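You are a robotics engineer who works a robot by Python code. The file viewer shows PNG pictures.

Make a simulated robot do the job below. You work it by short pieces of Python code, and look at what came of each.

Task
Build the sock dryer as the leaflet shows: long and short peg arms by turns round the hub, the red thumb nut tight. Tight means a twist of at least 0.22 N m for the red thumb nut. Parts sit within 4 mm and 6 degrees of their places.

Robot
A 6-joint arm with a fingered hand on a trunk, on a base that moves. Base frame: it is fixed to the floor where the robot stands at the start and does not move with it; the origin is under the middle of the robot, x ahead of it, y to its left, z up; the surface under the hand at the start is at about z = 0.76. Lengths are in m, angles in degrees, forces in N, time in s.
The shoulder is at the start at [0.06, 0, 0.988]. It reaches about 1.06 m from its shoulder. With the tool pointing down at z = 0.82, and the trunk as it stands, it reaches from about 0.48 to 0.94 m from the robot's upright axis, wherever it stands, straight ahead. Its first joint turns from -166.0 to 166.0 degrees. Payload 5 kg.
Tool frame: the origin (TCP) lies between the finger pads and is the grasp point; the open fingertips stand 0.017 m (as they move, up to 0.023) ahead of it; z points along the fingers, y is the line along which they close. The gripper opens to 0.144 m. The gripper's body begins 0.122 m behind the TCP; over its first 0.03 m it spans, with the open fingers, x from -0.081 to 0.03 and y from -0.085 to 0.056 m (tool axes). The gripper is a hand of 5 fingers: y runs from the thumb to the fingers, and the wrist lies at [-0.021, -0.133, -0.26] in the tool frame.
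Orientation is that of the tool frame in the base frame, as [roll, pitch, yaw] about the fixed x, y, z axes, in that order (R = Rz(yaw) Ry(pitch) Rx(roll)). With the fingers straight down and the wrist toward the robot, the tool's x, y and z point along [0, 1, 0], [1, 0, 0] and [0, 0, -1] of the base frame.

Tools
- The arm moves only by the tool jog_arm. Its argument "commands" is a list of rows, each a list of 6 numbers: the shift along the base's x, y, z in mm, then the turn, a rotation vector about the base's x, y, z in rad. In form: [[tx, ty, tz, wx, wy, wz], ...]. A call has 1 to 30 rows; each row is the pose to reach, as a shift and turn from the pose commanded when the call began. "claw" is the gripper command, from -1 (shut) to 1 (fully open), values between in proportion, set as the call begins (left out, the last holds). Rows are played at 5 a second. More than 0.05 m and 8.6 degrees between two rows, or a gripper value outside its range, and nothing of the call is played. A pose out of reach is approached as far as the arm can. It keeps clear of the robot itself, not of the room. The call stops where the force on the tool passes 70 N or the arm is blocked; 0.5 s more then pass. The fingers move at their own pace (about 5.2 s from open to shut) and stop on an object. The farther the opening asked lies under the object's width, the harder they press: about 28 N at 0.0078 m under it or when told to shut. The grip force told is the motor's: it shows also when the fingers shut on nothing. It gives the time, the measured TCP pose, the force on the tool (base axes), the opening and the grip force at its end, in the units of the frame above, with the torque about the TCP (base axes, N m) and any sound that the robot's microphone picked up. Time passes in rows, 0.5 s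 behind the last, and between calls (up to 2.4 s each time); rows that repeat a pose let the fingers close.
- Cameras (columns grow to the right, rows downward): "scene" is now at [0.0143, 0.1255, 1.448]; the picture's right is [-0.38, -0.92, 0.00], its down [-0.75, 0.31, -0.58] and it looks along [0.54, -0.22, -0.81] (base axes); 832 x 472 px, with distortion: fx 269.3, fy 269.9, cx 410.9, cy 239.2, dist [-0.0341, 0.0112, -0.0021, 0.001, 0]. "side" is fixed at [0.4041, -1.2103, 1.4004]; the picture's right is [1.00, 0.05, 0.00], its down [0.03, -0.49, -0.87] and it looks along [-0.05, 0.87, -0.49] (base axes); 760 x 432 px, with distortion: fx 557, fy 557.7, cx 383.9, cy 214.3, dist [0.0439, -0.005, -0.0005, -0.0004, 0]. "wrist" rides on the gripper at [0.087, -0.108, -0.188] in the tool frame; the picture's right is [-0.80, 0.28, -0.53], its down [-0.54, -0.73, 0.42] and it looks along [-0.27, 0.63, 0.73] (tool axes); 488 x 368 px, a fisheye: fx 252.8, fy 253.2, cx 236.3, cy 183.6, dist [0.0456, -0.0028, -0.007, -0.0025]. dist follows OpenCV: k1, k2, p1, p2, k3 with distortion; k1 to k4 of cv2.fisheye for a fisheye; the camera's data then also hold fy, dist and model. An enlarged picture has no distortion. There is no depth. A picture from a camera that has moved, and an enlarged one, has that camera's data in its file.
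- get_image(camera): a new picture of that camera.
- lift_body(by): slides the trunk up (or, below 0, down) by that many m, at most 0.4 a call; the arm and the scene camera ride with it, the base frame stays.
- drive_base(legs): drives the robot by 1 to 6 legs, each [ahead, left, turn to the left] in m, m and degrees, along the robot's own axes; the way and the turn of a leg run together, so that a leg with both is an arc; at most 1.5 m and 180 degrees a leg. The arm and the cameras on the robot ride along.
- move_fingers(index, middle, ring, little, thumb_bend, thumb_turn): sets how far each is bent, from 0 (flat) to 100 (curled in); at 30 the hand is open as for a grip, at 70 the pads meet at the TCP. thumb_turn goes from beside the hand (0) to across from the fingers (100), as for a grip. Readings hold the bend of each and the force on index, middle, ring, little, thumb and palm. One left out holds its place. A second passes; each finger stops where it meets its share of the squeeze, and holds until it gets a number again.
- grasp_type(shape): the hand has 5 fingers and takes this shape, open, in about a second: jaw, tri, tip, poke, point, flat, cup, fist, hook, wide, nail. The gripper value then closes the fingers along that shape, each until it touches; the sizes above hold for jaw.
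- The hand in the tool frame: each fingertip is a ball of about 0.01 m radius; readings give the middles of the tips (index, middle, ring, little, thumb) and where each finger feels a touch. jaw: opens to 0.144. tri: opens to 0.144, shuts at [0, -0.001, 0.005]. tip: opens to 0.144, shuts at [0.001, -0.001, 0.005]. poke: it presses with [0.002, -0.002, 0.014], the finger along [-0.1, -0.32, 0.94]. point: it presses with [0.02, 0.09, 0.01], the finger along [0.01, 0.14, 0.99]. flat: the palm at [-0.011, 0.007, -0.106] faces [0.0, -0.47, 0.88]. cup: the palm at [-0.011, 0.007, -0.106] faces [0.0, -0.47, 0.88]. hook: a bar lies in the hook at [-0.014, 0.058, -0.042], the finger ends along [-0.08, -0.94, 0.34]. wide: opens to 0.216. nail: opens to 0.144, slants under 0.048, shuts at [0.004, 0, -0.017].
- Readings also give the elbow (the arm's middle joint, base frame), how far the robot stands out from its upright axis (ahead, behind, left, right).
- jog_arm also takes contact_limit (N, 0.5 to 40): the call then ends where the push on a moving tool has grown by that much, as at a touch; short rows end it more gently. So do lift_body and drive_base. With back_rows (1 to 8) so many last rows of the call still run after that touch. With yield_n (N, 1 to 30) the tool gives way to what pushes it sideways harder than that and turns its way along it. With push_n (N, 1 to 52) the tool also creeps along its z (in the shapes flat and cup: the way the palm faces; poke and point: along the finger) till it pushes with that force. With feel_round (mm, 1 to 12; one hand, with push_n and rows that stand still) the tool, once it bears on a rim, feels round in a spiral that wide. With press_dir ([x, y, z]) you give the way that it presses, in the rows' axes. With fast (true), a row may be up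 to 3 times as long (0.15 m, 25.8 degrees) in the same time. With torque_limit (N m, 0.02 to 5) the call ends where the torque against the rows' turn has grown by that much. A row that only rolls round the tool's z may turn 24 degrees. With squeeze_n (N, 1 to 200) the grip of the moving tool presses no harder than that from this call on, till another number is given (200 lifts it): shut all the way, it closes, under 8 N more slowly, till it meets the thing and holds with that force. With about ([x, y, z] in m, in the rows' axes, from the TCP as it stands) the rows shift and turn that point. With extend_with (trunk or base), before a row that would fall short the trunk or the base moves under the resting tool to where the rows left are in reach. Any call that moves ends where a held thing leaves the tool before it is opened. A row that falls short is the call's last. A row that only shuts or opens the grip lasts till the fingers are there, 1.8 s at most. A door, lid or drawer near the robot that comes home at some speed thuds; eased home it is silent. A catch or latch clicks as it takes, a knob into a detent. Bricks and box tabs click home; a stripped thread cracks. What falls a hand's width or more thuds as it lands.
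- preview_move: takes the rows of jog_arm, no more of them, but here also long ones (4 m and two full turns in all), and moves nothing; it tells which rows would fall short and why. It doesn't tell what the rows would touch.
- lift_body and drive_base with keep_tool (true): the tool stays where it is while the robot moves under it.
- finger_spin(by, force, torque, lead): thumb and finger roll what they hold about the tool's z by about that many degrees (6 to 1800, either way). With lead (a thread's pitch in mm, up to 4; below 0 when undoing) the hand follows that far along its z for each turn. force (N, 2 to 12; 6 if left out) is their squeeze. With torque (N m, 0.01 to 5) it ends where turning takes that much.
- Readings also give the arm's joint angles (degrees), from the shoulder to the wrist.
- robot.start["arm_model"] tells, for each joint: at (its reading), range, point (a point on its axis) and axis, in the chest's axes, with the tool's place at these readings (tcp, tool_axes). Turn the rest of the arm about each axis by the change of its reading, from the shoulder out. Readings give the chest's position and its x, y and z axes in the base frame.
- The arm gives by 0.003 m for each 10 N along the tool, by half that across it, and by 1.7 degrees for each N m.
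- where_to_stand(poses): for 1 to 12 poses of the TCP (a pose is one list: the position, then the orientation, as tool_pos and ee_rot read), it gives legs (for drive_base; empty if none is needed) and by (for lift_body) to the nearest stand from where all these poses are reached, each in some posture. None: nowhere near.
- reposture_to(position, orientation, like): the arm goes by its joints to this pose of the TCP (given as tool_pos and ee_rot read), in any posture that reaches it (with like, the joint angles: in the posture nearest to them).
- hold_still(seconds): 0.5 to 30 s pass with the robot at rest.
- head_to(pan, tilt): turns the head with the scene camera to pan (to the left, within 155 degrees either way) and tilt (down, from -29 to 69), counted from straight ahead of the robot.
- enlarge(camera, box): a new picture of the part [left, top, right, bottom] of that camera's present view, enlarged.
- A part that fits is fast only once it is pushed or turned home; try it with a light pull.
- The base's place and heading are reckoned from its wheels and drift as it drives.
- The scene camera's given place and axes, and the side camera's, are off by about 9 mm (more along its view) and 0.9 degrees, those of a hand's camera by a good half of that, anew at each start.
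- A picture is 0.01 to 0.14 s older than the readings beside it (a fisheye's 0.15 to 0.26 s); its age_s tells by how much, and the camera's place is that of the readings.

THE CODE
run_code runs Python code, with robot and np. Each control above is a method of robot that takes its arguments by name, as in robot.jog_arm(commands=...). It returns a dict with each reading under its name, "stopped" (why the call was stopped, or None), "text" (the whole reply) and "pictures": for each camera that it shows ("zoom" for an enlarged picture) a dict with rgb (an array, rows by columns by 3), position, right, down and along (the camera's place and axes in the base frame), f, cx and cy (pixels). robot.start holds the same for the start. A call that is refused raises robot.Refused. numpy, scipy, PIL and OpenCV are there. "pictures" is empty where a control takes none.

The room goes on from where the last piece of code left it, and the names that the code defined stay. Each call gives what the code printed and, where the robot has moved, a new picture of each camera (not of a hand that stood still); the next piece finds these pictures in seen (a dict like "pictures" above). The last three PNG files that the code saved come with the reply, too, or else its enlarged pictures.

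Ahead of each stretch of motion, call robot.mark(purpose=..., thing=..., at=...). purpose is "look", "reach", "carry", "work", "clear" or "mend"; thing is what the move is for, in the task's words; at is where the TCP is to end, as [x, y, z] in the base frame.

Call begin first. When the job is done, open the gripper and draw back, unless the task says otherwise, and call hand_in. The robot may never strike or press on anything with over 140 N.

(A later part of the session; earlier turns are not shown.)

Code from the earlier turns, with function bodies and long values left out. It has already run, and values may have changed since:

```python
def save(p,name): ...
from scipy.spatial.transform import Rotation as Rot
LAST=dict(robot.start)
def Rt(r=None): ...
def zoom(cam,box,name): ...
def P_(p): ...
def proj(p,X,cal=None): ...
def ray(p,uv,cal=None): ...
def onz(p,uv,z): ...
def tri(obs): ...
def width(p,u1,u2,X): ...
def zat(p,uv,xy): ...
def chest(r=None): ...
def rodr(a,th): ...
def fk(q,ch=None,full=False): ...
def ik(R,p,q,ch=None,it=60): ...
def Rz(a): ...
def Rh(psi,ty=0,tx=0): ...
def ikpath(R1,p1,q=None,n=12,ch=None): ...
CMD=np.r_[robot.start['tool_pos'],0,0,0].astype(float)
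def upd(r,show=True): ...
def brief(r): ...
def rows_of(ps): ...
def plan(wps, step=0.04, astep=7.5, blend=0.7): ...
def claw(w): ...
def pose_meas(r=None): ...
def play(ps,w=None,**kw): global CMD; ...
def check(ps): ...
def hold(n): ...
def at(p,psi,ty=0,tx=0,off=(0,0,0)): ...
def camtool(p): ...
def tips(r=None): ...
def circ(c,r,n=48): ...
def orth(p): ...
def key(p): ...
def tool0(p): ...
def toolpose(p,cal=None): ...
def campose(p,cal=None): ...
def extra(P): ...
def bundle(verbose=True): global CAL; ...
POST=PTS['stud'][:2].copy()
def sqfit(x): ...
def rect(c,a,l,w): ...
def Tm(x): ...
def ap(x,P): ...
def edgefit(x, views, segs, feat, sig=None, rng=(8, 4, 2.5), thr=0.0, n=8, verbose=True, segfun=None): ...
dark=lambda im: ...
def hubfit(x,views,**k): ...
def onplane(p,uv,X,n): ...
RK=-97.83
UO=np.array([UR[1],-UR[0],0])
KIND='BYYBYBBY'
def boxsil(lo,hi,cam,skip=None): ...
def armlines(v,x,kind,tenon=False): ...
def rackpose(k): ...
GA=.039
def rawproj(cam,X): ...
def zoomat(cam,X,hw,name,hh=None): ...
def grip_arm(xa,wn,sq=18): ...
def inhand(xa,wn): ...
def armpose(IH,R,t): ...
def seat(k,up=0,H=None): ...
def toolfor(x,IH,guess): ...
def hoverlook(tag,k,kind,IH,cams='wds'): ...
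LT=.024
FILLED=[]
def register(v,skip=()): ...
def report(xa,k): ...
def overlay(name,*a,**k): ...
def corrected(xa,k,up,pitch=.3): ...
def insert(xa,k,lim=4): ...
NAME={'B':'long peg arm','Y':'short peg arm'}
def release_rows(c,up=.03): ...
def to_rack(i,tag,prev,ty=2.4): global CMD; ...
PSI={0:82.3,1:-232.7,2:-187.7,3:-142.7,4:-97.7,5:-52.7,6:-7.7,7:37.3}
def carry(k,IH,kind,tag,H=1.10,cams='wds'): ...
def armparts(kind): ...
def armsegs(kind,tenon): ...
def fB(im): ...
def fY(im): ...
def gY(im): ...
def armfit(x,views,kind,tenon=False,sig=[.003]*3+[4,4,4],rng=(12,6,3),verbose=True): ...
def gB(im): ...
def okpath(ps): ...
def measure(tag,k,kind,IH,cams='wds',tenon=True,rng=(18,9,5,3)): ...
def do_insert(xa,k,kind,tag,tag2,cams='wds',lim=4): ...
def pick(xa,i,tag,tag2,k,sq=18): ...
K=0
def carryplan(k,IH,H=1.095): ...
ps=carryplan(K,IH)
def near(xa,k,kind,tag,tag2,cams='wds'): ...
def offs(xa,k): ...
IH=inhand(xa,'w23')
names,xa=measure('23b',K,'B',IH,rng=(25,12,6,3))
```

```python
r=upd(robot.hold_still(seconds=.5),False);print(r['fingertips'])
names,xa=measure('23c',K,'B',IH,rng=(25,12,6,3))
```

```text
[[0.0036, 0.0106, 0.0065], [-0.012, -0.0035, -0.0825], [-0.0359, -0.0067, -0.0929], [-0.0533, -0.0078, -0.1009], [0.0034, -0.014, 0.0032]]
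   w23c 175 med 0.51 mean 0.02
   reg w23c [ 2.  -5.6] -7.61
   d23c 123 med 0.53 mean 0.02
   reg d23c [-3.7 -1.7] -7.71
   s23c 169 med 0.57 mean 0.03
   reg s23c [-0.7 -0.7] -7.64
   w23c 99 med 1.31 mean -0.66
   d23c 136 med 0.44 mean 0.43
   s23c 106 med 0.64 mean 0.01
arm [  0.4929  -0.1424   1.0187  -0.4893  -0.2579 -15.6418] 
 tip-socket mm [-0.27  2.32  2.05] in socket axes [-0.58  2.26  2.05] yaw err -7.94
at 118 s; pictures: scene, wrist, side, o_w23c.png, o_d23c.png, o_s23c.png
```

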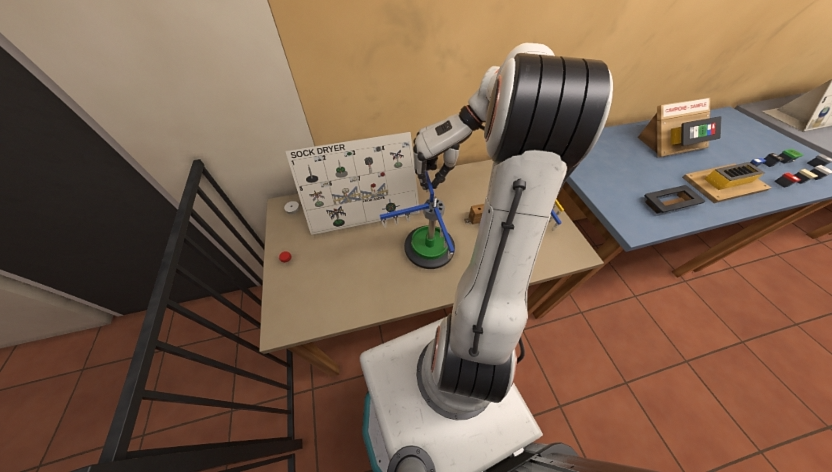

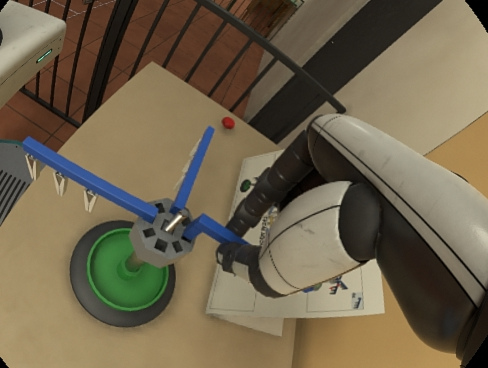

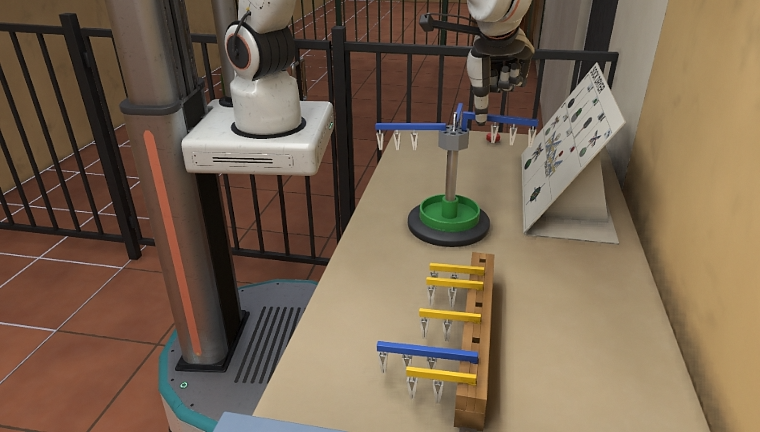

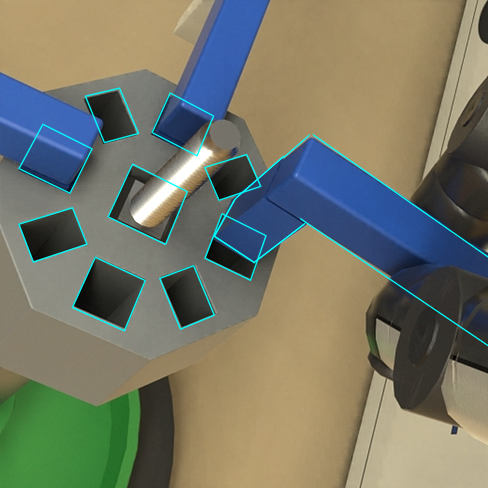

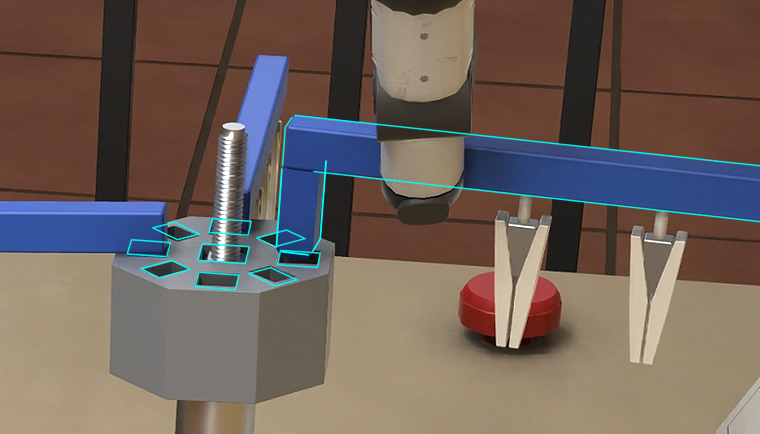

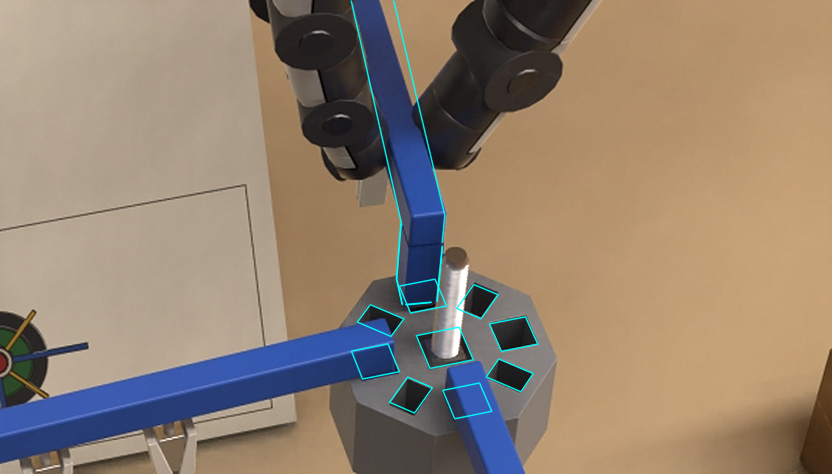

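```python
xa=armfit([0.4936,-0.1430,1.0191,-1.6315,0.7126,-13],names,'B',True,rng=(7,4,3));report(xa,K)
def insert(xa,k,lim=4):
    up=xa[2]-seat(k)[2];ups=[u for u in np.r_[LT+.003,LT+.0015,LT,LT-.0015,LT-.003,LT-.006,.014,.010,.006,.003,.001,0,-.001] if u<up]
    ps=[corrected(xa,k,u) for u in ups]
    if np.linalg.norm(ps[0][3:]-CMD[3:])>2:ps=[CMD+(ps[0]-CMD)*.5]+ps
    return play(ps,contact_limit=lim)
if abs(xa[5]+13.3)<1.2:
    names,xa=do_insert(xa,K,'B','23c','24')
```

```text
w23c 102 med 0.26 mean -0.02
   d23c 149 med 0.26 mean 0.24
   s23c 112 med 0.25 mean 0.01
arm [  0.4931  -0.1431   1.0188  -0.0628   0.698  -12.8594] 
 tip-socket mm [-0.52  2.3   2.07] in socket axes [-0.83  2.21  2.07] yaw err -5.16
stopped None pos [ 0.5318 -0.1503  0.9925] err mm [-0.7 -0.2 -0.8] deg [-0.18  0.32 -0.16] F [0.3, 0.2, 1.2] T [0.0, 0.03, -0.04] w 0.0055 gf 17.5 [16.4, 0.1, 0.0, 0.0, 16.4, 0.1]
    touch: [[0.0038, 0.0039, 0.0053], -, -, -, [0.0012, -0.0059, 0.0049]]
    joints allow a turn about the tool's z of: [90.0, -10.0]
left -0.0007714549033288609
   w24 156 med 0.71 mean 0.04
   reg w24 [-4.5 -8.2] -7.65
   d24 149 med 0.59 mean 0.2
   reg d24 [-3.2 -2.2] -7.71
   s24 174 med 0.54 mean -0.01
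   reg s24 [-0.9 -0.7] -7.6
   w24 31 med 1.68 mean -0.43
   d24 120 med 0.17 mean -0.02
   s24 45 med 0.15 mean 0.02
arm [ 0.4936 -0.1458  0.993  -1.9393  1.3586 -7.3678] 
 tip-socket mm [ -0.45  -1.13 -23.74] in socket axes [ -0.29  -1.18 -23.74] yaw err 0.33
at 121 s; pictures: scene, wrist, side, o_w24.png, o_d24.png, o_s24.png
```

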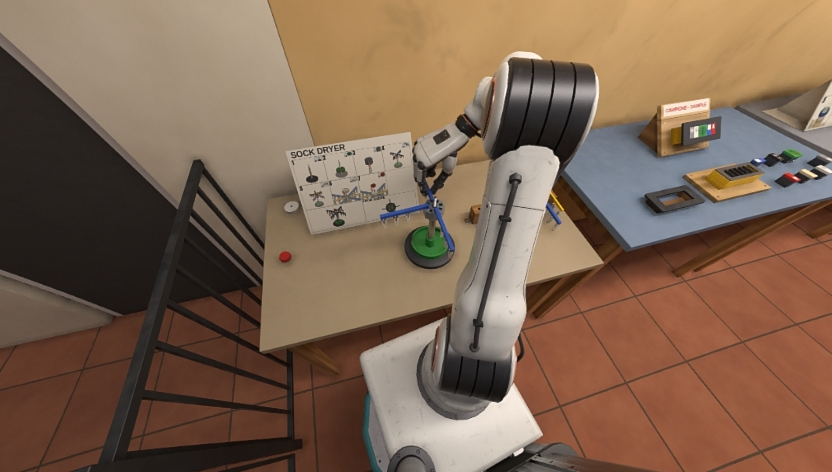

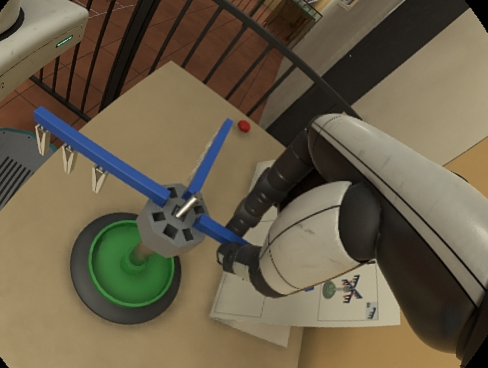

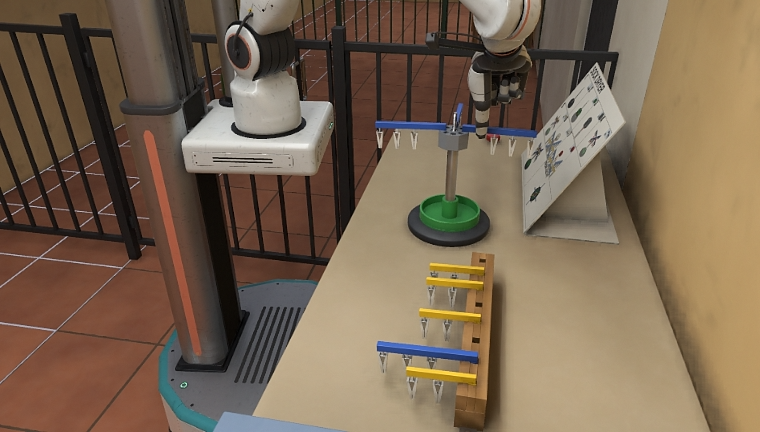

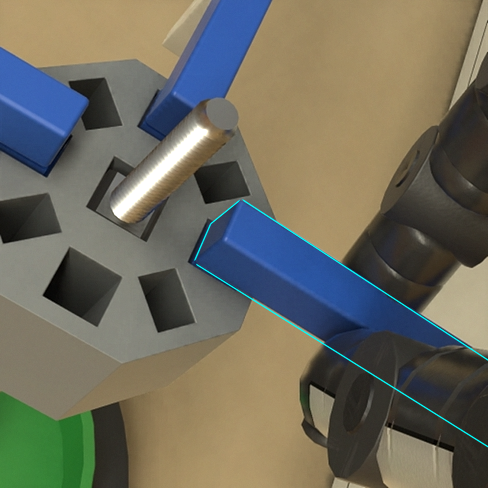

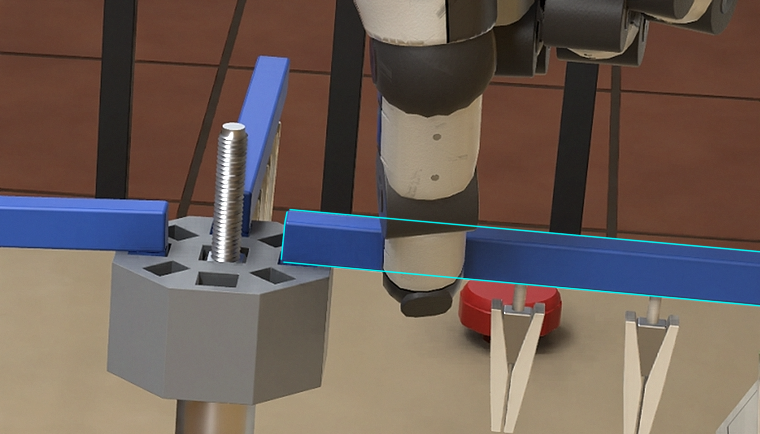

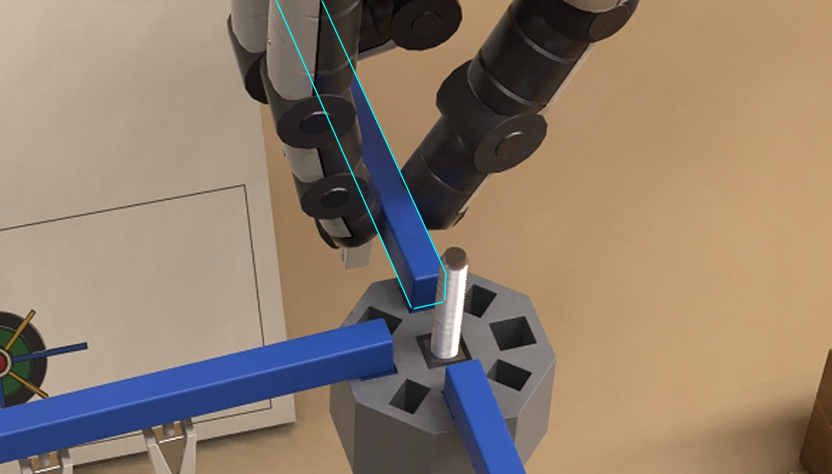

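```python
FILLED.append(K)
def to_rack(i,tag,prev,ty=2.4,w=.02):
    c=CMD.copy();xa=rackpose(i);gp=ap(xa,[GA,0,-.006]);g=at(gp,RK,ty,0,(0.0005,-.001,.005))
    robot.mark(purpose='clear',thing=NAME[prev],at=list(c[:3]+[0,0,.02]))
    r=play([c,c,c+[0,0,.002,0,0,0],c+[0,0,.009,0,0,0],c+[0,0,.022,0,0,0]],w=w)
    if r['stopped'] or max(r['finger forces'])>1: raise Exception('check')
    robot.mark(purpose='reach',thing=NAME[KIND[i]],at=list(g[:3]))
    d=g-c;a=np.r_[c[:2],1.058,c[3:]+d[3:]*.04];m=np.r_[c[:2]+d[:2]*.95,1.06,c[3:]+d[3:]*.8];b=np.r_[g[:2],.92,g[3:]]
    ps=plan([(a,.025),m,b,(g+[0,0,.05,0,0,0],.03),(g+[0,0,.026,0,0,0],.012)],step=.04,astep=8.3)
    qs=check(ps);assert okpath(ps) and np.abs(np.diff(qs,axis=0)).max()<28
    r=play(ps)
    return racklook(i,tag)
def racklook(i,tag):
    xa=rackpose(i);gp=ap(xa,[GA,0,-.006])
    zoomat('wrist',gp,65,'w'+tag);zoomat('side',gp+UO*.03,60,'d'+tag);names=['w'+tag,'d'+tag]
    xa=armfit(xa,names,KIND[i],sig=[.003]*3+[1,1,2],rng=(10,5,2.5));print(xa,xa-rackpose(i))
    R,t=toolpose('w'+tag);T=np.array(LAST['fingertips'])@R.T+t
    for n in names:overlay(n,[gp],armlines(n,xa,KIND[i]),[(T[j],.01) for j in(0,4)],gain=1.4)
    assert np.abs((xa-rackpose(i))[:3]).max()<.0028 and abs(xa[5]-rackpose(i)[5])<2
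    return xa
xa=to_rack(6,'25','B')
K=6
xa,IH=pick(xa,6,'25','26',K,sq=14)
```

```text
stopped None pos [ 0.5317 -0.1509  1.0147] err mm [-0.8 -0.8 -0.6] deg [-0.4   0.14 -0.17] F [0.3, -0.3, 0.3] T [0.02, 0.02, 0.01] w 0.0209 gf 0.0 [0.0, 0.0, 0.0, 0.0, 0.0, 0.0]
    joints allow a turn about the tool's z of: [90.0, -10.0]
28 rows ok True max dq [ 3.  4.  0.  3. 12.  5. 18.] end [ 51.  42.   0.  87. -60.  38.  77.]
would fall short: row 25 (row 25: the arm is stretched; short by 0.017 m and 231.0 degrees; another posture of the arm reaches the last pose; with extend_with the robot looks for a place from which the rows are in reach)
Traceback (most recent call last):
  File "code50", line 22, in <module>
    xa=to_rack(6,'25','B')
  File "code50", line 11, in to_rack
    qs=check(ps);assert okpath(ps) and np.abs(np.diff(qs,axis=0)).max()<28
                        ^^^^^^^^^^^^^^^^^^^^^^^^^^^^^^^^^^^^^^^^^^^^^^^^^^
AssertionError
at 123 s; pictures: scene, wrist, side
```

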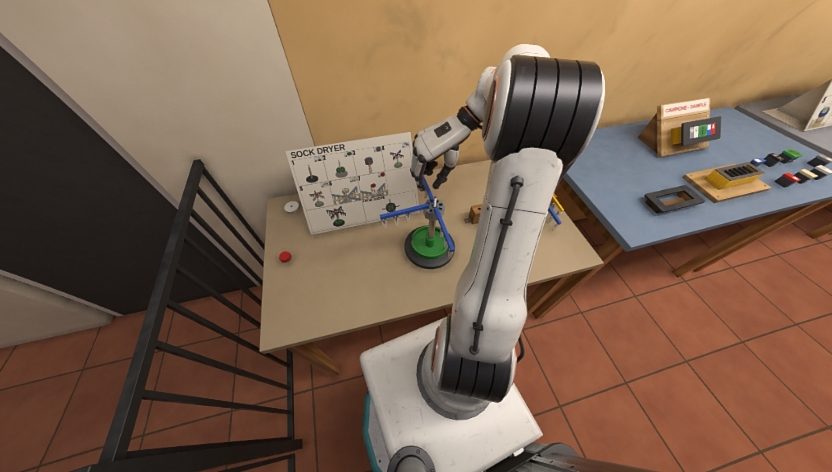

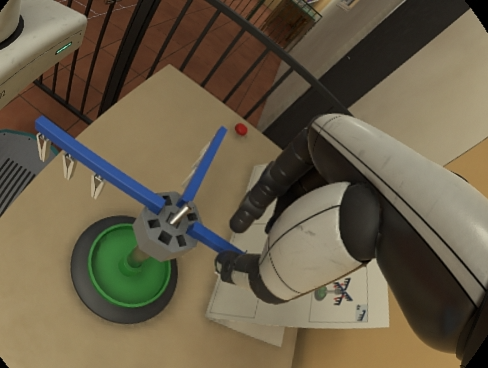

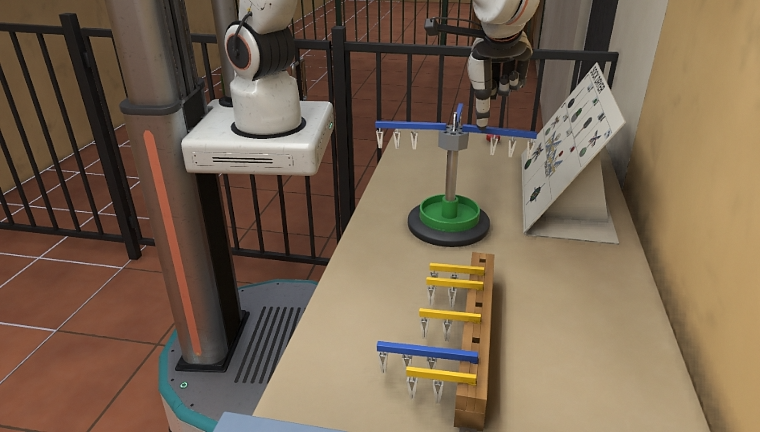

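```python
def rows_of(ps):
    R0=Rh(*CMD[3:]);out=[];pv=np.zeros(3)
    for p in np.array(ps,float):
        v=Rot.from_matrix(Rh(*p[3:])@R0.T).as_rotvec();n=np.linalg.norm(v)
        if n>1:
            v2=v*(n-2*np.pi)/n
            if np.linalg.norm(v2-pv)<np.linalg.norm(v-pv):v=v2
        pv=v;out.append(list(np.r_[(p[:3]-CMD[:3])*1000,v]))
    return out
def letgo(prev,w=.02):
    c=CMD.copy()
    robot.mark(purpose='clear',thing=NAME[prev],at=list(c[:3]+[0,0,.02]))
    r=play([c,c,c+[0,0,.002,0,0,0],c+[0,0,.009,0,0,0],c+[0,0,.022,0,0,0]],w=w)
    if r['stopped'] or max(r['finger forces'])>1: raise Exception('check')
def to_rack(i,tag,ty=2.4):
    c=CMD.copy();xa=rackpose(i);gp=ap(xa,[GA,0,-.006]);g=at(gp,RK,ty,0,(0.0005,-.001,.005))
    robot.mark(purpose='reach',thing=NAME[KIND[i]],at=list(g[:3]))
    d=g-c;a=np.r_[c[:2],1.058,c[3:]+d[3:]*.04];m=np.r_[c[:2]+d[:2]*.95,1.06,c[3:]+d[3:]*.8];b=np.r_[g[:2],.92,g[3:]]
    ps=plan([(a,.025),m,b,(g+[0,0,.05,0,0,0],.03),(g+[0,0,.026,0,0,0],.012)],step=.04,astep=8.3)
    qs=check(ps);assert okpath(ps) and np.abs(np.diff(qs,axis=0)).max()<28
    r=play(ps)
    return racklook(i,tag)
xa=to_rack(6,'25')
K=6
xa,IH=pick(xa,6,'25','26',K,sq=14)
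```

```text
28 rows ok True max dq [ 3.  4.  0.  3. 12.  5. 18.] end [ 51.  42.   0.  87. -60.  38.  77.]
every row is in reach
stopped None pos [ 0.458  -0.6133  0.8577] err mm [-0.2 -1.2  0.7] deg [-0.    0.    0.33] F [-0.3, -1.1, 1.3] T [-0.02, 0.0, 0.01] w 0.0208 gf 0.1 [0.0, 0.1, 0.1, 0.0, 0.1, 0.0]
    joints allow a turn about the tool's z of: [70.0, -20.0]
   d25 153 med 0.21 mean 0.03
[  0.4976  -0.6171   0.834   -0.3882   1.9052 172.642 ] [ 0.0002 -0.0006  0.0004 -0.3882 -0.4948  0.472 ]
move [ 0.001   0.0003 -0.0253]
stopped None pos [ 0.4579 -0.6138  0.8308] err mm [-1.2 -2.  -0.9] deg [0.11 0.09 0.43] F [0.1, -0.6, 0.3] T [0.02, 0.04, -0.02] w 0.0208 gf 0.1 [0.0, 0.0, 0.0, 0.0, 0.0, 0.0]
    joints allow a turn about the tool's z of: [70.0, -20.0]
stopped None pos [ 0.4579 -0.6137  0.8307] err mm [-1.2 -1.9 -1. ] deg [0.01 0.1  0.33] F [-0.8, -0.7, -0.5] T [-0.02, 0.02, -0.02] w 0.0063 gf 14.3 [13.2, 0.0, 0.1, 0.0, 12.3, 0.1]
    mean force: [-0.28, -0.54, 0.14]
    touch: [[0.0019, 0.0052, 0.0057], -, -, -, [-0.0005, -0.0049, 0.0035]]
    joints allow a turn about the tool's z of: [70.0, -20.0]
[[0.0021, 0.0115, 0.0058], [-0.0117, -0.0051, -0.082], [-0.0359, -0.0081, -0.0916], [-0.0526, -0.0082, -0.0997], [-0.0001, -0.0139, 0.0035]]
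stopped None pos [ 0.4602 -0.6126  0.8679] err mm [ 1.1 -0.8  0.2] deg [-0.1   0.01  0.03] F [0.9, 0.2, 0.3] T [-0.02, -0.05, 0.0] w 0.0063 gf 14.3 [12.8, 0.0, 0.0, 0.0, 12.7, 0.0]
    touch: [[0.0017, 0.0043, 0.0057], -, -, -, [0.0007, -0.0049, 0.0043]]
    joints allow a turn about the tool's z of: [70.0, -20.0]
   w26 93 med 0.26 mean 0.05
   d26 202 med 0.21 mean 0.2
[  0.4978  -0.6167   0.8725  -3.0676   2.6671 173.323 ] [[0.0021, 0.0115, 0.0058], [-0.0119, -0.0027, -0.0841], [-0.0345, -0.0072, -0.0937], [-0.0526, -0.0082, -0.0997], [-0.0001, -0.0139, 0.0035]]
in hand [ 0.0386 -0.0012 -0.0046] [-98.8561  -1.7463  -3.2438]
at 135 s; pictures: scene, wrist, side, d26.png, o_w26.png, o_d26.png
```

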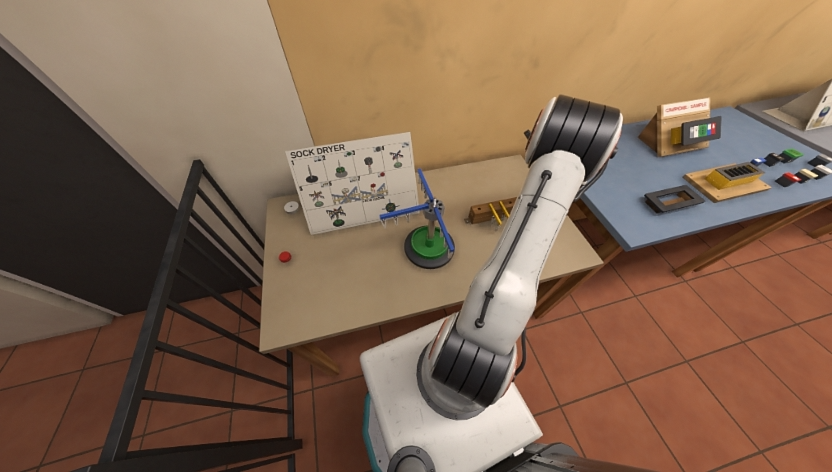

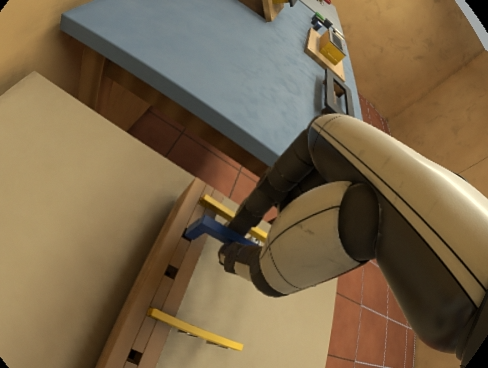

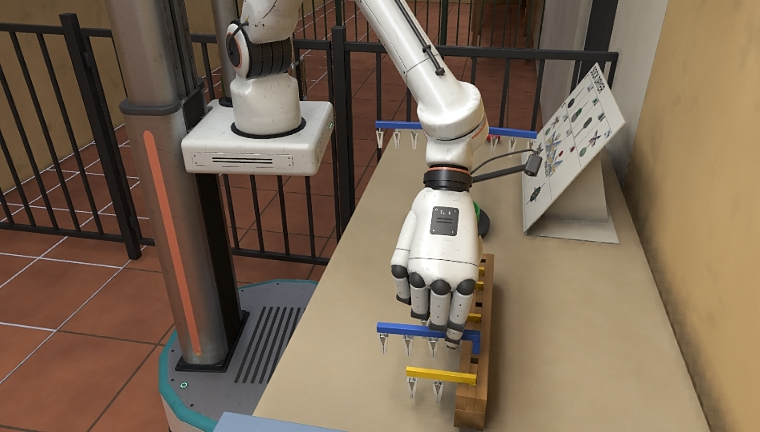

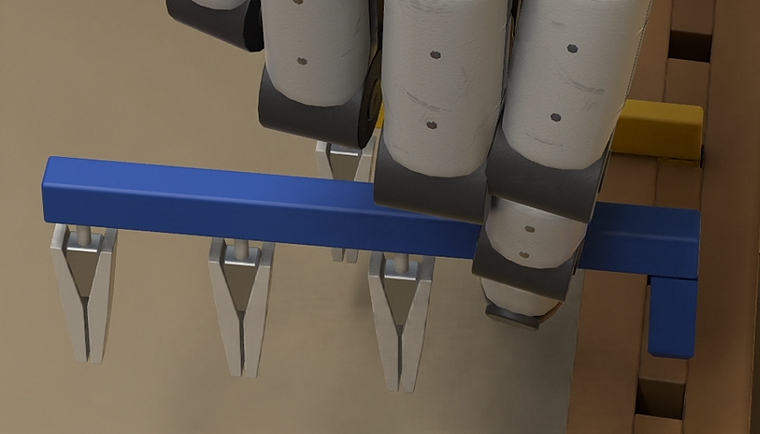

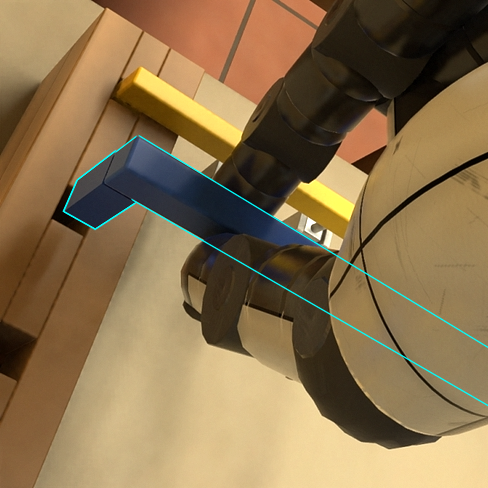

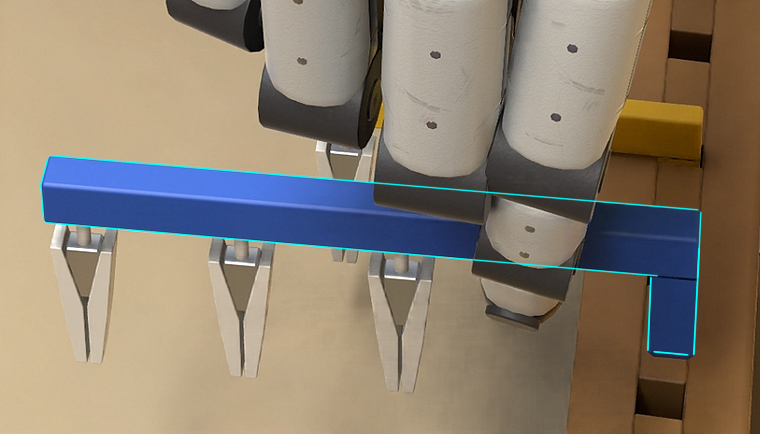

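```python
ps=carryplan(K,IH,H=1.065)
if okpath(ps):
    r=play(ps);names,xa=measure('27',K,'B',IH,rng=(12,7,4,3))
```

```text
[ 0.4711 -0.1976  1.0203 -8.8561 -1.7463 -3.2438]
20 rows ok True max dq [ 3.  5.  0.  6.  8.  3. 12.] end [ 35. -14.   0. 136.  32.  29. -66.]
[ 35. -16.   0.  85. -59.  29. -66.] [ 52.  41.   0. 136.  32.  44.  72.]
every row is in reach
stopped None pos [ 0.4703 -0.1971  1.0209] err mm [-0.8  0.5  0.6] deg [ 0.1   0.33 -0.35] F [0.1, -0.9, 0.2] T [0.02, 0.0, 0.01] w 0.0063 gf 14.1 [12.7, 0.1, 0.0, 0.0, 12.7, 0.1]
    touch: [[0.0013, 0.0037, 0.0049], -, -, -, [0.0011, -0.0049, 0.0034]]
    joints allow a turn about the tool's z of: [0.0, -100.0]
   w27 150 med 0.47 mean -0.03
   reg w27 [-2.3  3.4] -7.58
   d27 67 med 0.44 mean 0.26
   reg d27 [-2.4 -2.8] -7.7
   s27 145 med 0.53 mean 0.05
   reg s27 [-1.3 -0.8] -7.61
   w27 116 med 0.23 mean -0.01
   d27 60 med 0.45 mean 0.09
   s27 173 med 0.24 mean 0.03
arm [  0.4757  -0.1595   1.0221  -0.9164  -0.3099 -97.6269] 
 tip-socket mm [-0.5  -0.52  5.45] in socket axes [ 0.58 -0.43  5.45] yaw err 0.07
at 140 s; pictures: scene, wrist, side, o_w27.png, o_d27.png, o_s27.png
```

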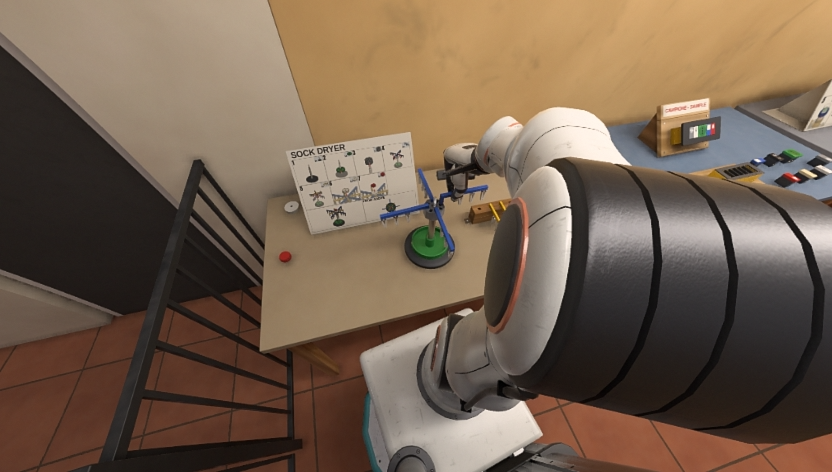

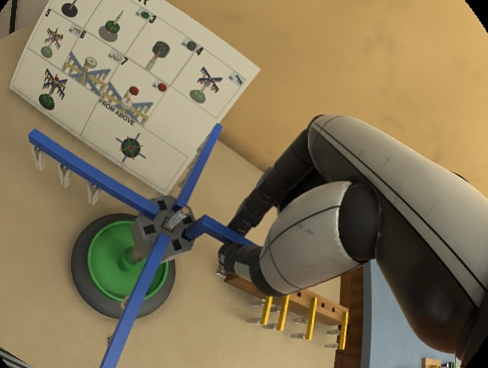

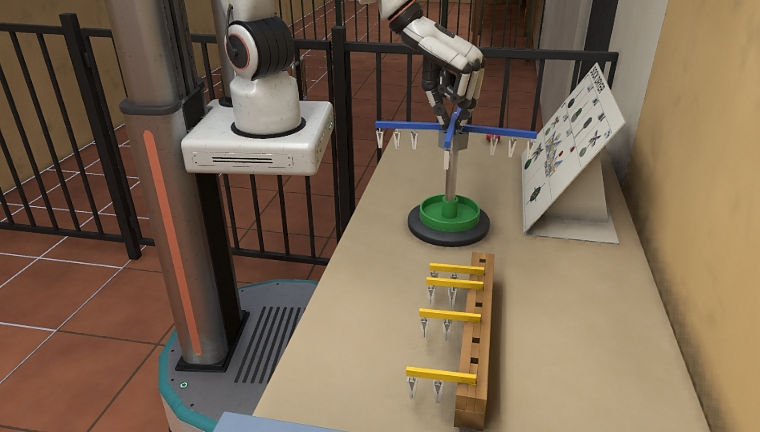

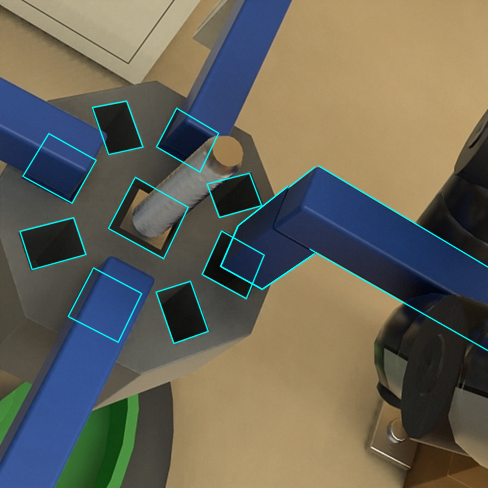

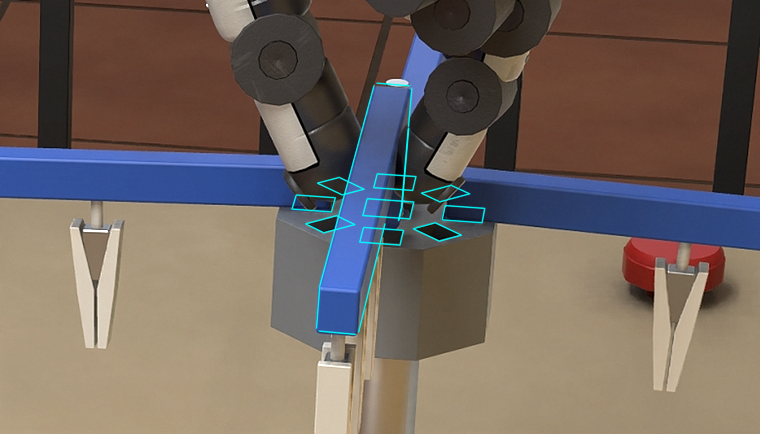

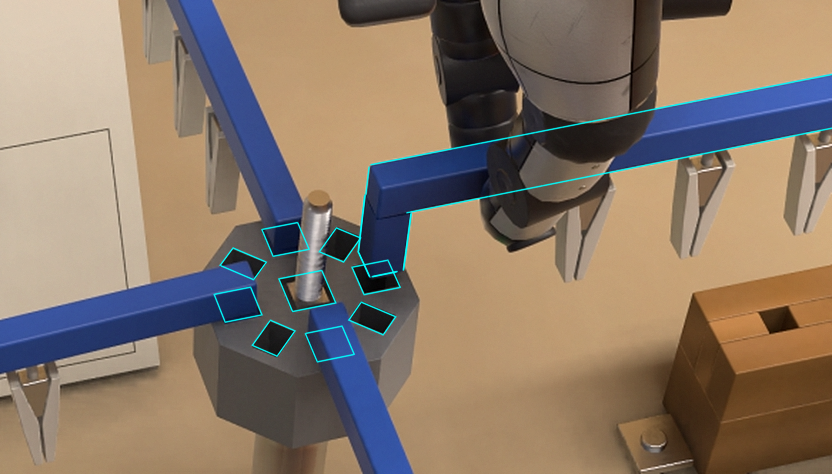

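```python
names,xa=do_insert(xa,K,'B','27','28')
z=zoom('side',[330,0,560,150],'d28_hand')
R,t=toolpose('w28')
G=[[t+R@[-.025,y,zz] for y in(-.16,.08)] for zz in np.arange(-.22,.001,.02)]+[[t+R@[-.025,y,zz] for zz in(-.22,0)] for y in np.arange(-.16,.081,.02)]
overlay('d28_hand',[t+R@[-.025,-.1,-.16]],G)
```

```text
stopped None pos [ 0.4713 -0.1974  0.9908] err mm [ 0.3 -0.2  1.3] deg [ 0.06  0.24 -0.05] F [0.5, -0.7, 0.8] T [0.01, 0.03, 0.0] w 0.0063 gf 14.5 [13.1, 0.0, 0.1, 0.1, 12.9, 0.1]
    touch: [[0.0016, 0.0032, 0.0048], -, -, -, [0.0015, -0.005, 0.0043]]
    joints allow a turn about the tool's z of: [0.0, -100.0]
left -0.0006866753785974566
   w28 136 med 0.24 mean -0.02
   reg w28 [-1. -4.] -7.6
   d28 49 med 0.33 mean -0.17
   reg d28 [-2.4 -0.3] -7.7
   s28 141 med 0.23 mean 0.01
   reg s28 [-0.4 -1.2] -7.69
   w28 46 med 0.31 mean 0.01
   d28 97 med 0.16 mean 0.03
   s28 98 med 0.24 mean 0.21
arm [  0.4761  -0.1587   0.9931   0.0871   1.9558 -97.6865] 
 tip-socket mm [  0.72   1.53 -23.72] in socket axes [ -1.61   0.51 -23.72] yaw err 0.01
at 143 s; pictures: scene, wrist, side, o_s28.png, d28_hand.png, o_d28_hand.png
```

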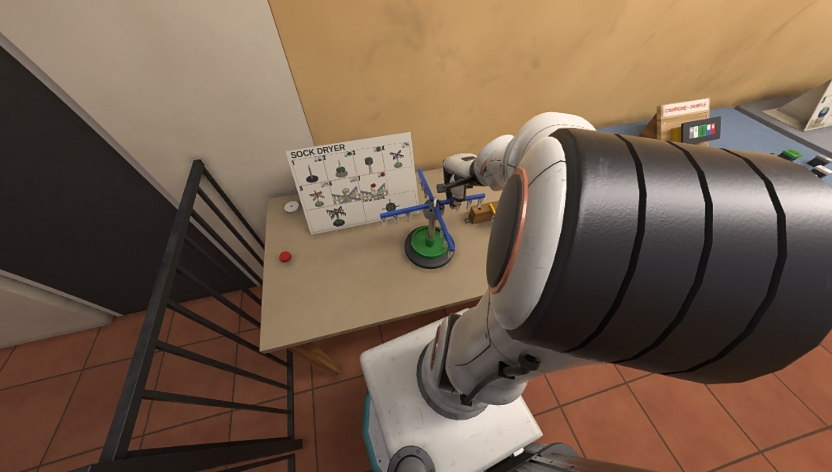

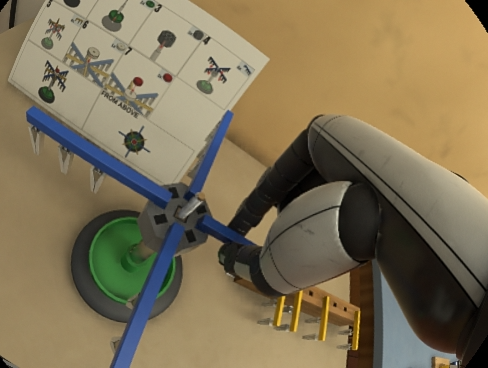

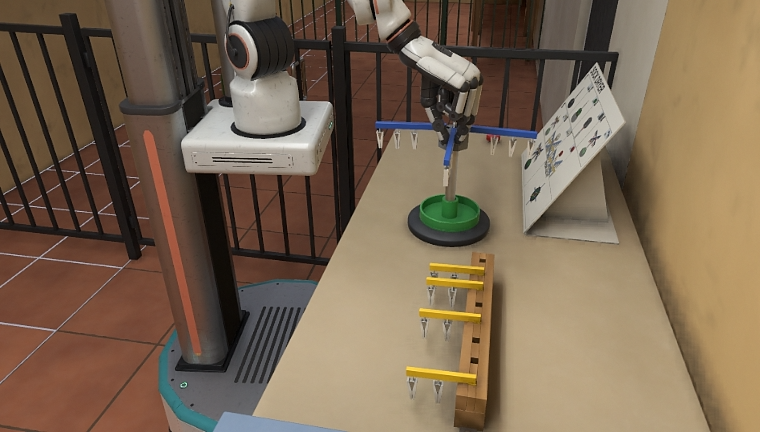

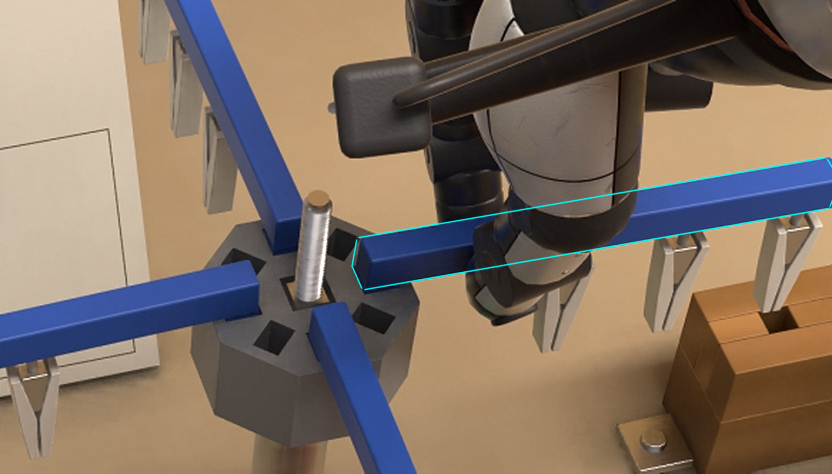

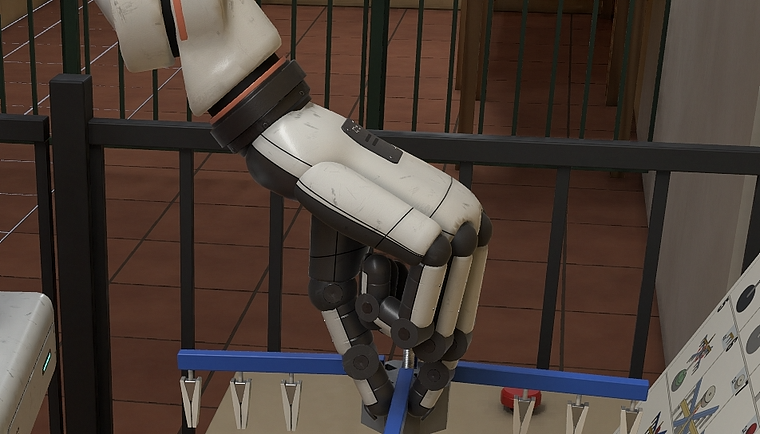

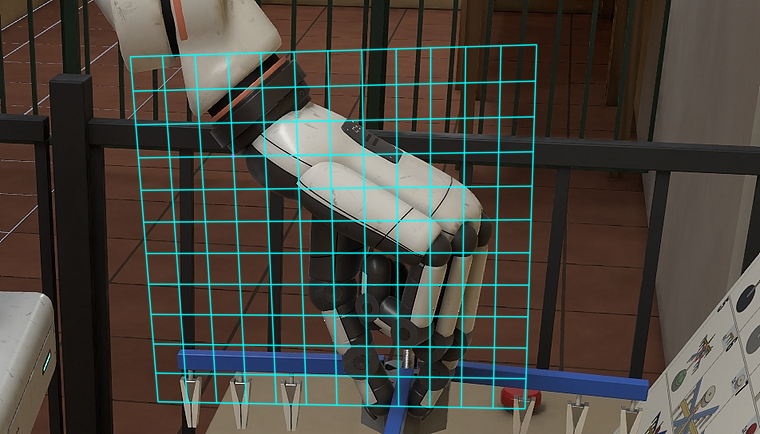

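```python
FILLED.append(K)
q4,_=ikpath(Rh(RK),np.r_[POST,1.05])
for ty in(-2,-17):
  for ks in((3,1),(5,7)):
    q=q4
    for k in ks:
        o=[]
        for u in(.10,0):
            h=toolfor(seat(k,u),IH,[PSI[k],0,0]);q,ok=ikpath(Rh(PSI[k]-3,ty,-3),h[:3],q);o+=[q.round(0),ok]
        print(ty,k,*o)
print(ikpath(Rh(RK,-15),ap(rackpose(1),[GA,0,0]),q4))
```

```text
-2 3 [  1.  10.   0. 100. -69. 131.  98.] True [  1.  16.   0. 108. -57. 112. 114.] True
-2 1 [ 22.  26.   0.  78. -29. 138. 161.] True [ 22.  31.   0.  86. -18. 120. 168.] True
-2 5 [ 13. -24.   0. 134. -54.  55.  49.] True [ 13. -16.   0. 143. -64.  41.  72.] True
-2 7 [  40.    1.    0.  111.   24.   72. -114.] True [  40.    7.    0.  119.   34.   61. -123.] True
-17 3 [  7.  17.   0.  92. -73. 144.  75.] True [  7.  22.   0. 100. -57. 122.  94.] True
-17 1 [ 28.  21.   0.  87. -15. 129. 154.] True [ 28.  26.   0.  94.  -7. 112. 157.] True
-17 5 [  4. -15.   0. 128. -67.  71.  47.] True [  4.  -7.   0. 136. -72.  59.  66.] True
-17 7 [  37.   -9.    0.  122.   32.   56. -119.] True [  37.   -2.    0.  130.   48.   45. -133.] True
(array([ 29.3871,  38.8977,   0.    ,  97.3098, -68.527 ,  64.1752,  80.7828]), np.True_)
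at 143 s; pictures: none, as the robot has not moved
```

```python
letgo('B',w=.018)
xa=to_rack(1,'29',ty=-15)
z=zoom('scene',[400,150,540,250],'s29')
```

```text
stopped None pos [ 0.4707 -0.1985  1.0116] err mm [-0.3 -1.3  0.1] deg [ 0.06  0.24 -0.05] F [-0.2, -0.3, -0.5] T [-0.03, 0.0, -0.03] w 0.0185 gf 0.0 [0.0, 0.0, 0.0, 0.1, 0.1, 0.0]
    joints allow a turn about the tool's z of: [0.0, -100.0]
19 rows ok True max dq [ 1.  5.  0.  6. 18.  8. 23.] end [ 29.  36.   0.  97. -68.  66.  78.]
every row is in reach
stopped None pos [ 0.4871 -0.404   0.8574] err mm [-1.2  0.2  0.4] deg [ 0.19 -0.03 -0.12] F [0.0, -0.5, 0.9] T [0.01, -0.02, -0.01] w 0.0185 gf 0.1 [0.0, 0.0, 0.1, 0.0, 0.0, 0.1]
    joints allow a turn about the tool's z of: [90.0, -50.0]
   w29 51 med 0.21 mean 0.02
   d29 101 med 0.24 mean 0.03
[  0.5257  -0.4104   0.835    0.0394   2.3186 172.3784] [-0.0003 -0.002   0.0014  0.0394 -0.0814  0.2084]
at 150 s; pictures: scene, wrist, side, o_w29.png, o_d29.png, s29.png
```

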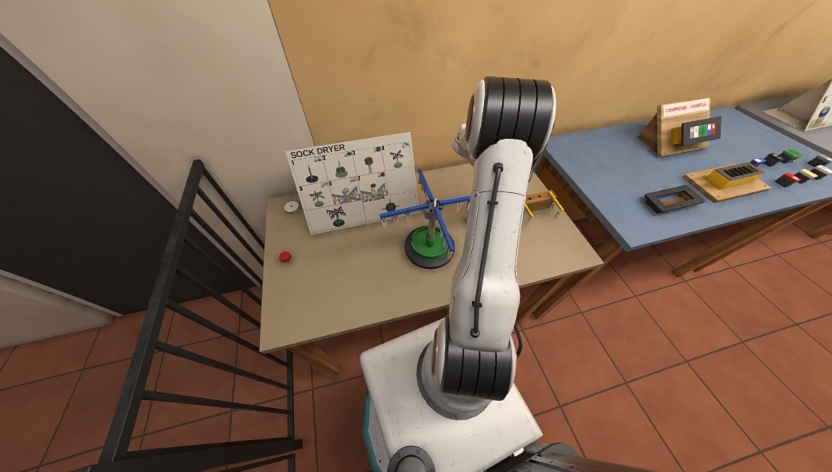

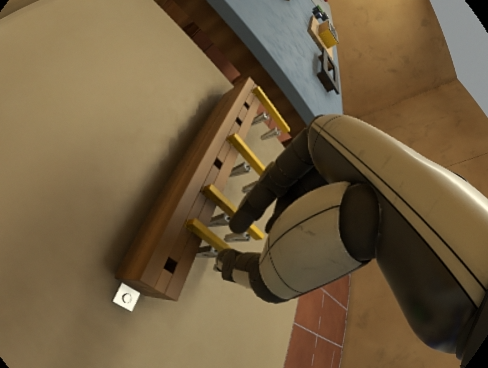

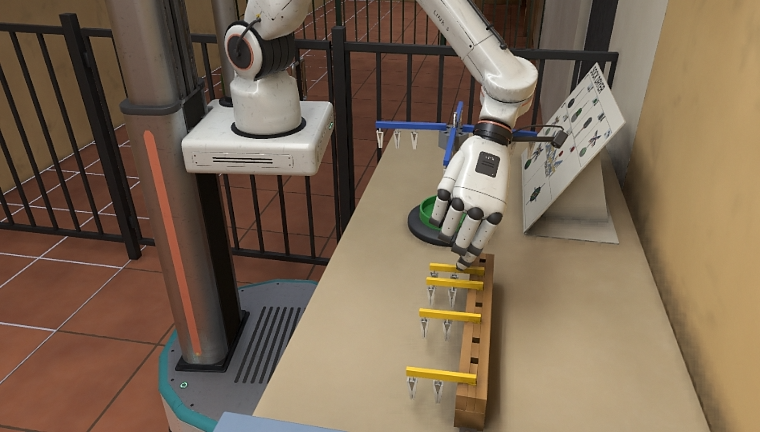

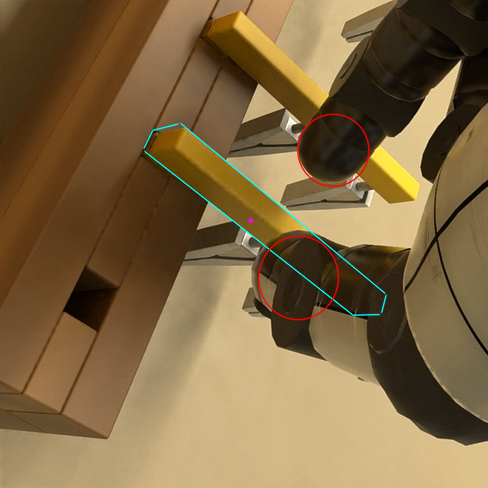

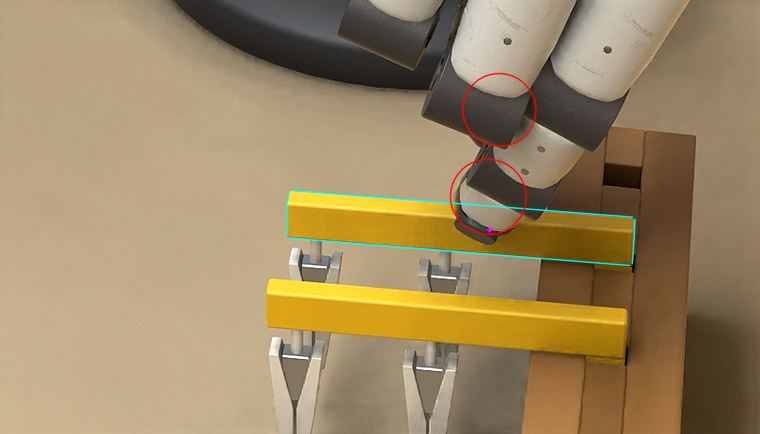

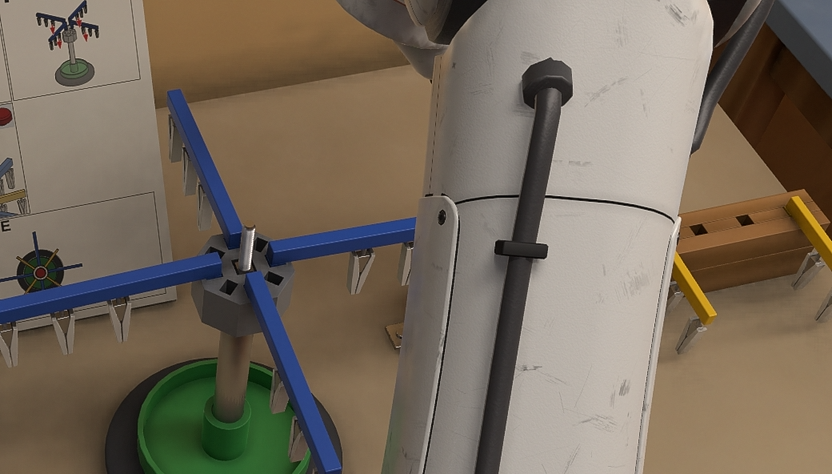

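```python
K=1
xa,IH=pick(xa,1,'29','30',K,sq=13)
a=toolfor(seat(4),IH,[-97,0,0])[3:]
assert abs(a[0]+99)<6 and abs(a[1]+18)<6 and abs(a[2]+2)<6
ps=carryplan(K,IH)
if okpath(ps):
    r=play(ps);names,xa=measure('31',K,'Y',IH,rng=(12,7,4,3))
```

```text
move [ 0.0003 -0.0019 -0.0244]
stopped None pos [ 0.4879 -0.4073  0.8322] err mm [-0.7 -1.1 -0.4] deg [ 0.21  0.07 -0.12] F [0.4, 0.0, -0.4] T [-0.01, 0.0, 0.01] w 0.0185 gf 0.0 [0.0, 0.0, 0.0, 0.1, 0.0, 0.0]
    joints allow a turn about the tool's z of: [90.0, -50.0]
stopped None pos [ 0.4877 -0.4072  0.832 ] err mm [-0.9 -1.  -0.6] deg [ 0.19 -0.03 -0.22] F [-0.7, 0.0, 0.0] T [-0.01, 0.01, -0.04] w 0.0024 gf 13.0 [12.7, 0.0, 0.1, 0.1, 11.9, 0.1]
    mean force: [0.09, -0.16, 0.03]
    touch: [[0.0018, 0.0022, 0.0062], -, -, -, [-0.0001, -0.0045, 0.0041]]
    joints allow a turn about the tool's z of: [90.0, -50.0]
[[0.0023, 0.0086, 0.0061], [-0.0123, -0.0053, -0.0818], [-0.035, -0.008, -0.0926], [-0.052, -0.0081, -0.1002], [0.0004, -0.0141, 0.0036]]
stopped None pos [ 0.4894 -0.4071  0.868 ] err mm [ 0.8 -0.9 -0.6] deg [ 0.08 -0.11 -0.1 ] F [-0.5, -0.7, -0.7] T [-0.02, 0.0, -0.02] w 0.0024 gf 13.4 [12.1, 0.1, 0.1, 0.1, 12.3, 0.0]
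    touch: [[0.002, 0.0022, 0.005], -, -, -, [0.0012, -0.005, 0.0043]]
    joints allow a turn about the tool's z of: [80.0, -50.0]
   w30 59 med 0.2 mean 0.08
   d30 137 med 0.24 mean 0.01
[  0.526   -0.4083   0.8706  -5.1089   2.1935 176.2557] [[0.0023, 0.0086, 0.0061], [-0.012, -0.0033, -0.0828], [-0.037, -0.0052, -0.0927], [-0.052, -0.0081, -0.1002], [-0.0001, -0.013, 0.0034]]
in hand [ 0.0344 -0.0039 -0.0132] [-103.6172  -18.1475   -5.372 ]
[   0.5187   -0.1108    1.0222 -238.6172  -18.1475   -5.372 ]
25 rows ok False max dq [ 0.  4.  0.  8. 21. 16. 23.] end [ 29.  24.   0.  93.  -7. 118. 156.]
[  28.   22.    0.   56. -101.   70.   40.] [ 29.  41.   0.  95.  -7. 178. 156.]
would fall short: row 11, 12, 13, 14, 15, 16, 17, 18, 19, 20, 21, 22 (row 11: joint 5 at its end (1 is at the shoulder); short by 0.022 m and 8.0 degrees; another posture of the arm reaches the last pose; with extend_with the robot looks for a place from which the rows are in reach)
at 156 s; pictures: scene, wrist, side, d30.png, o_w30.png, o_d30.png
```

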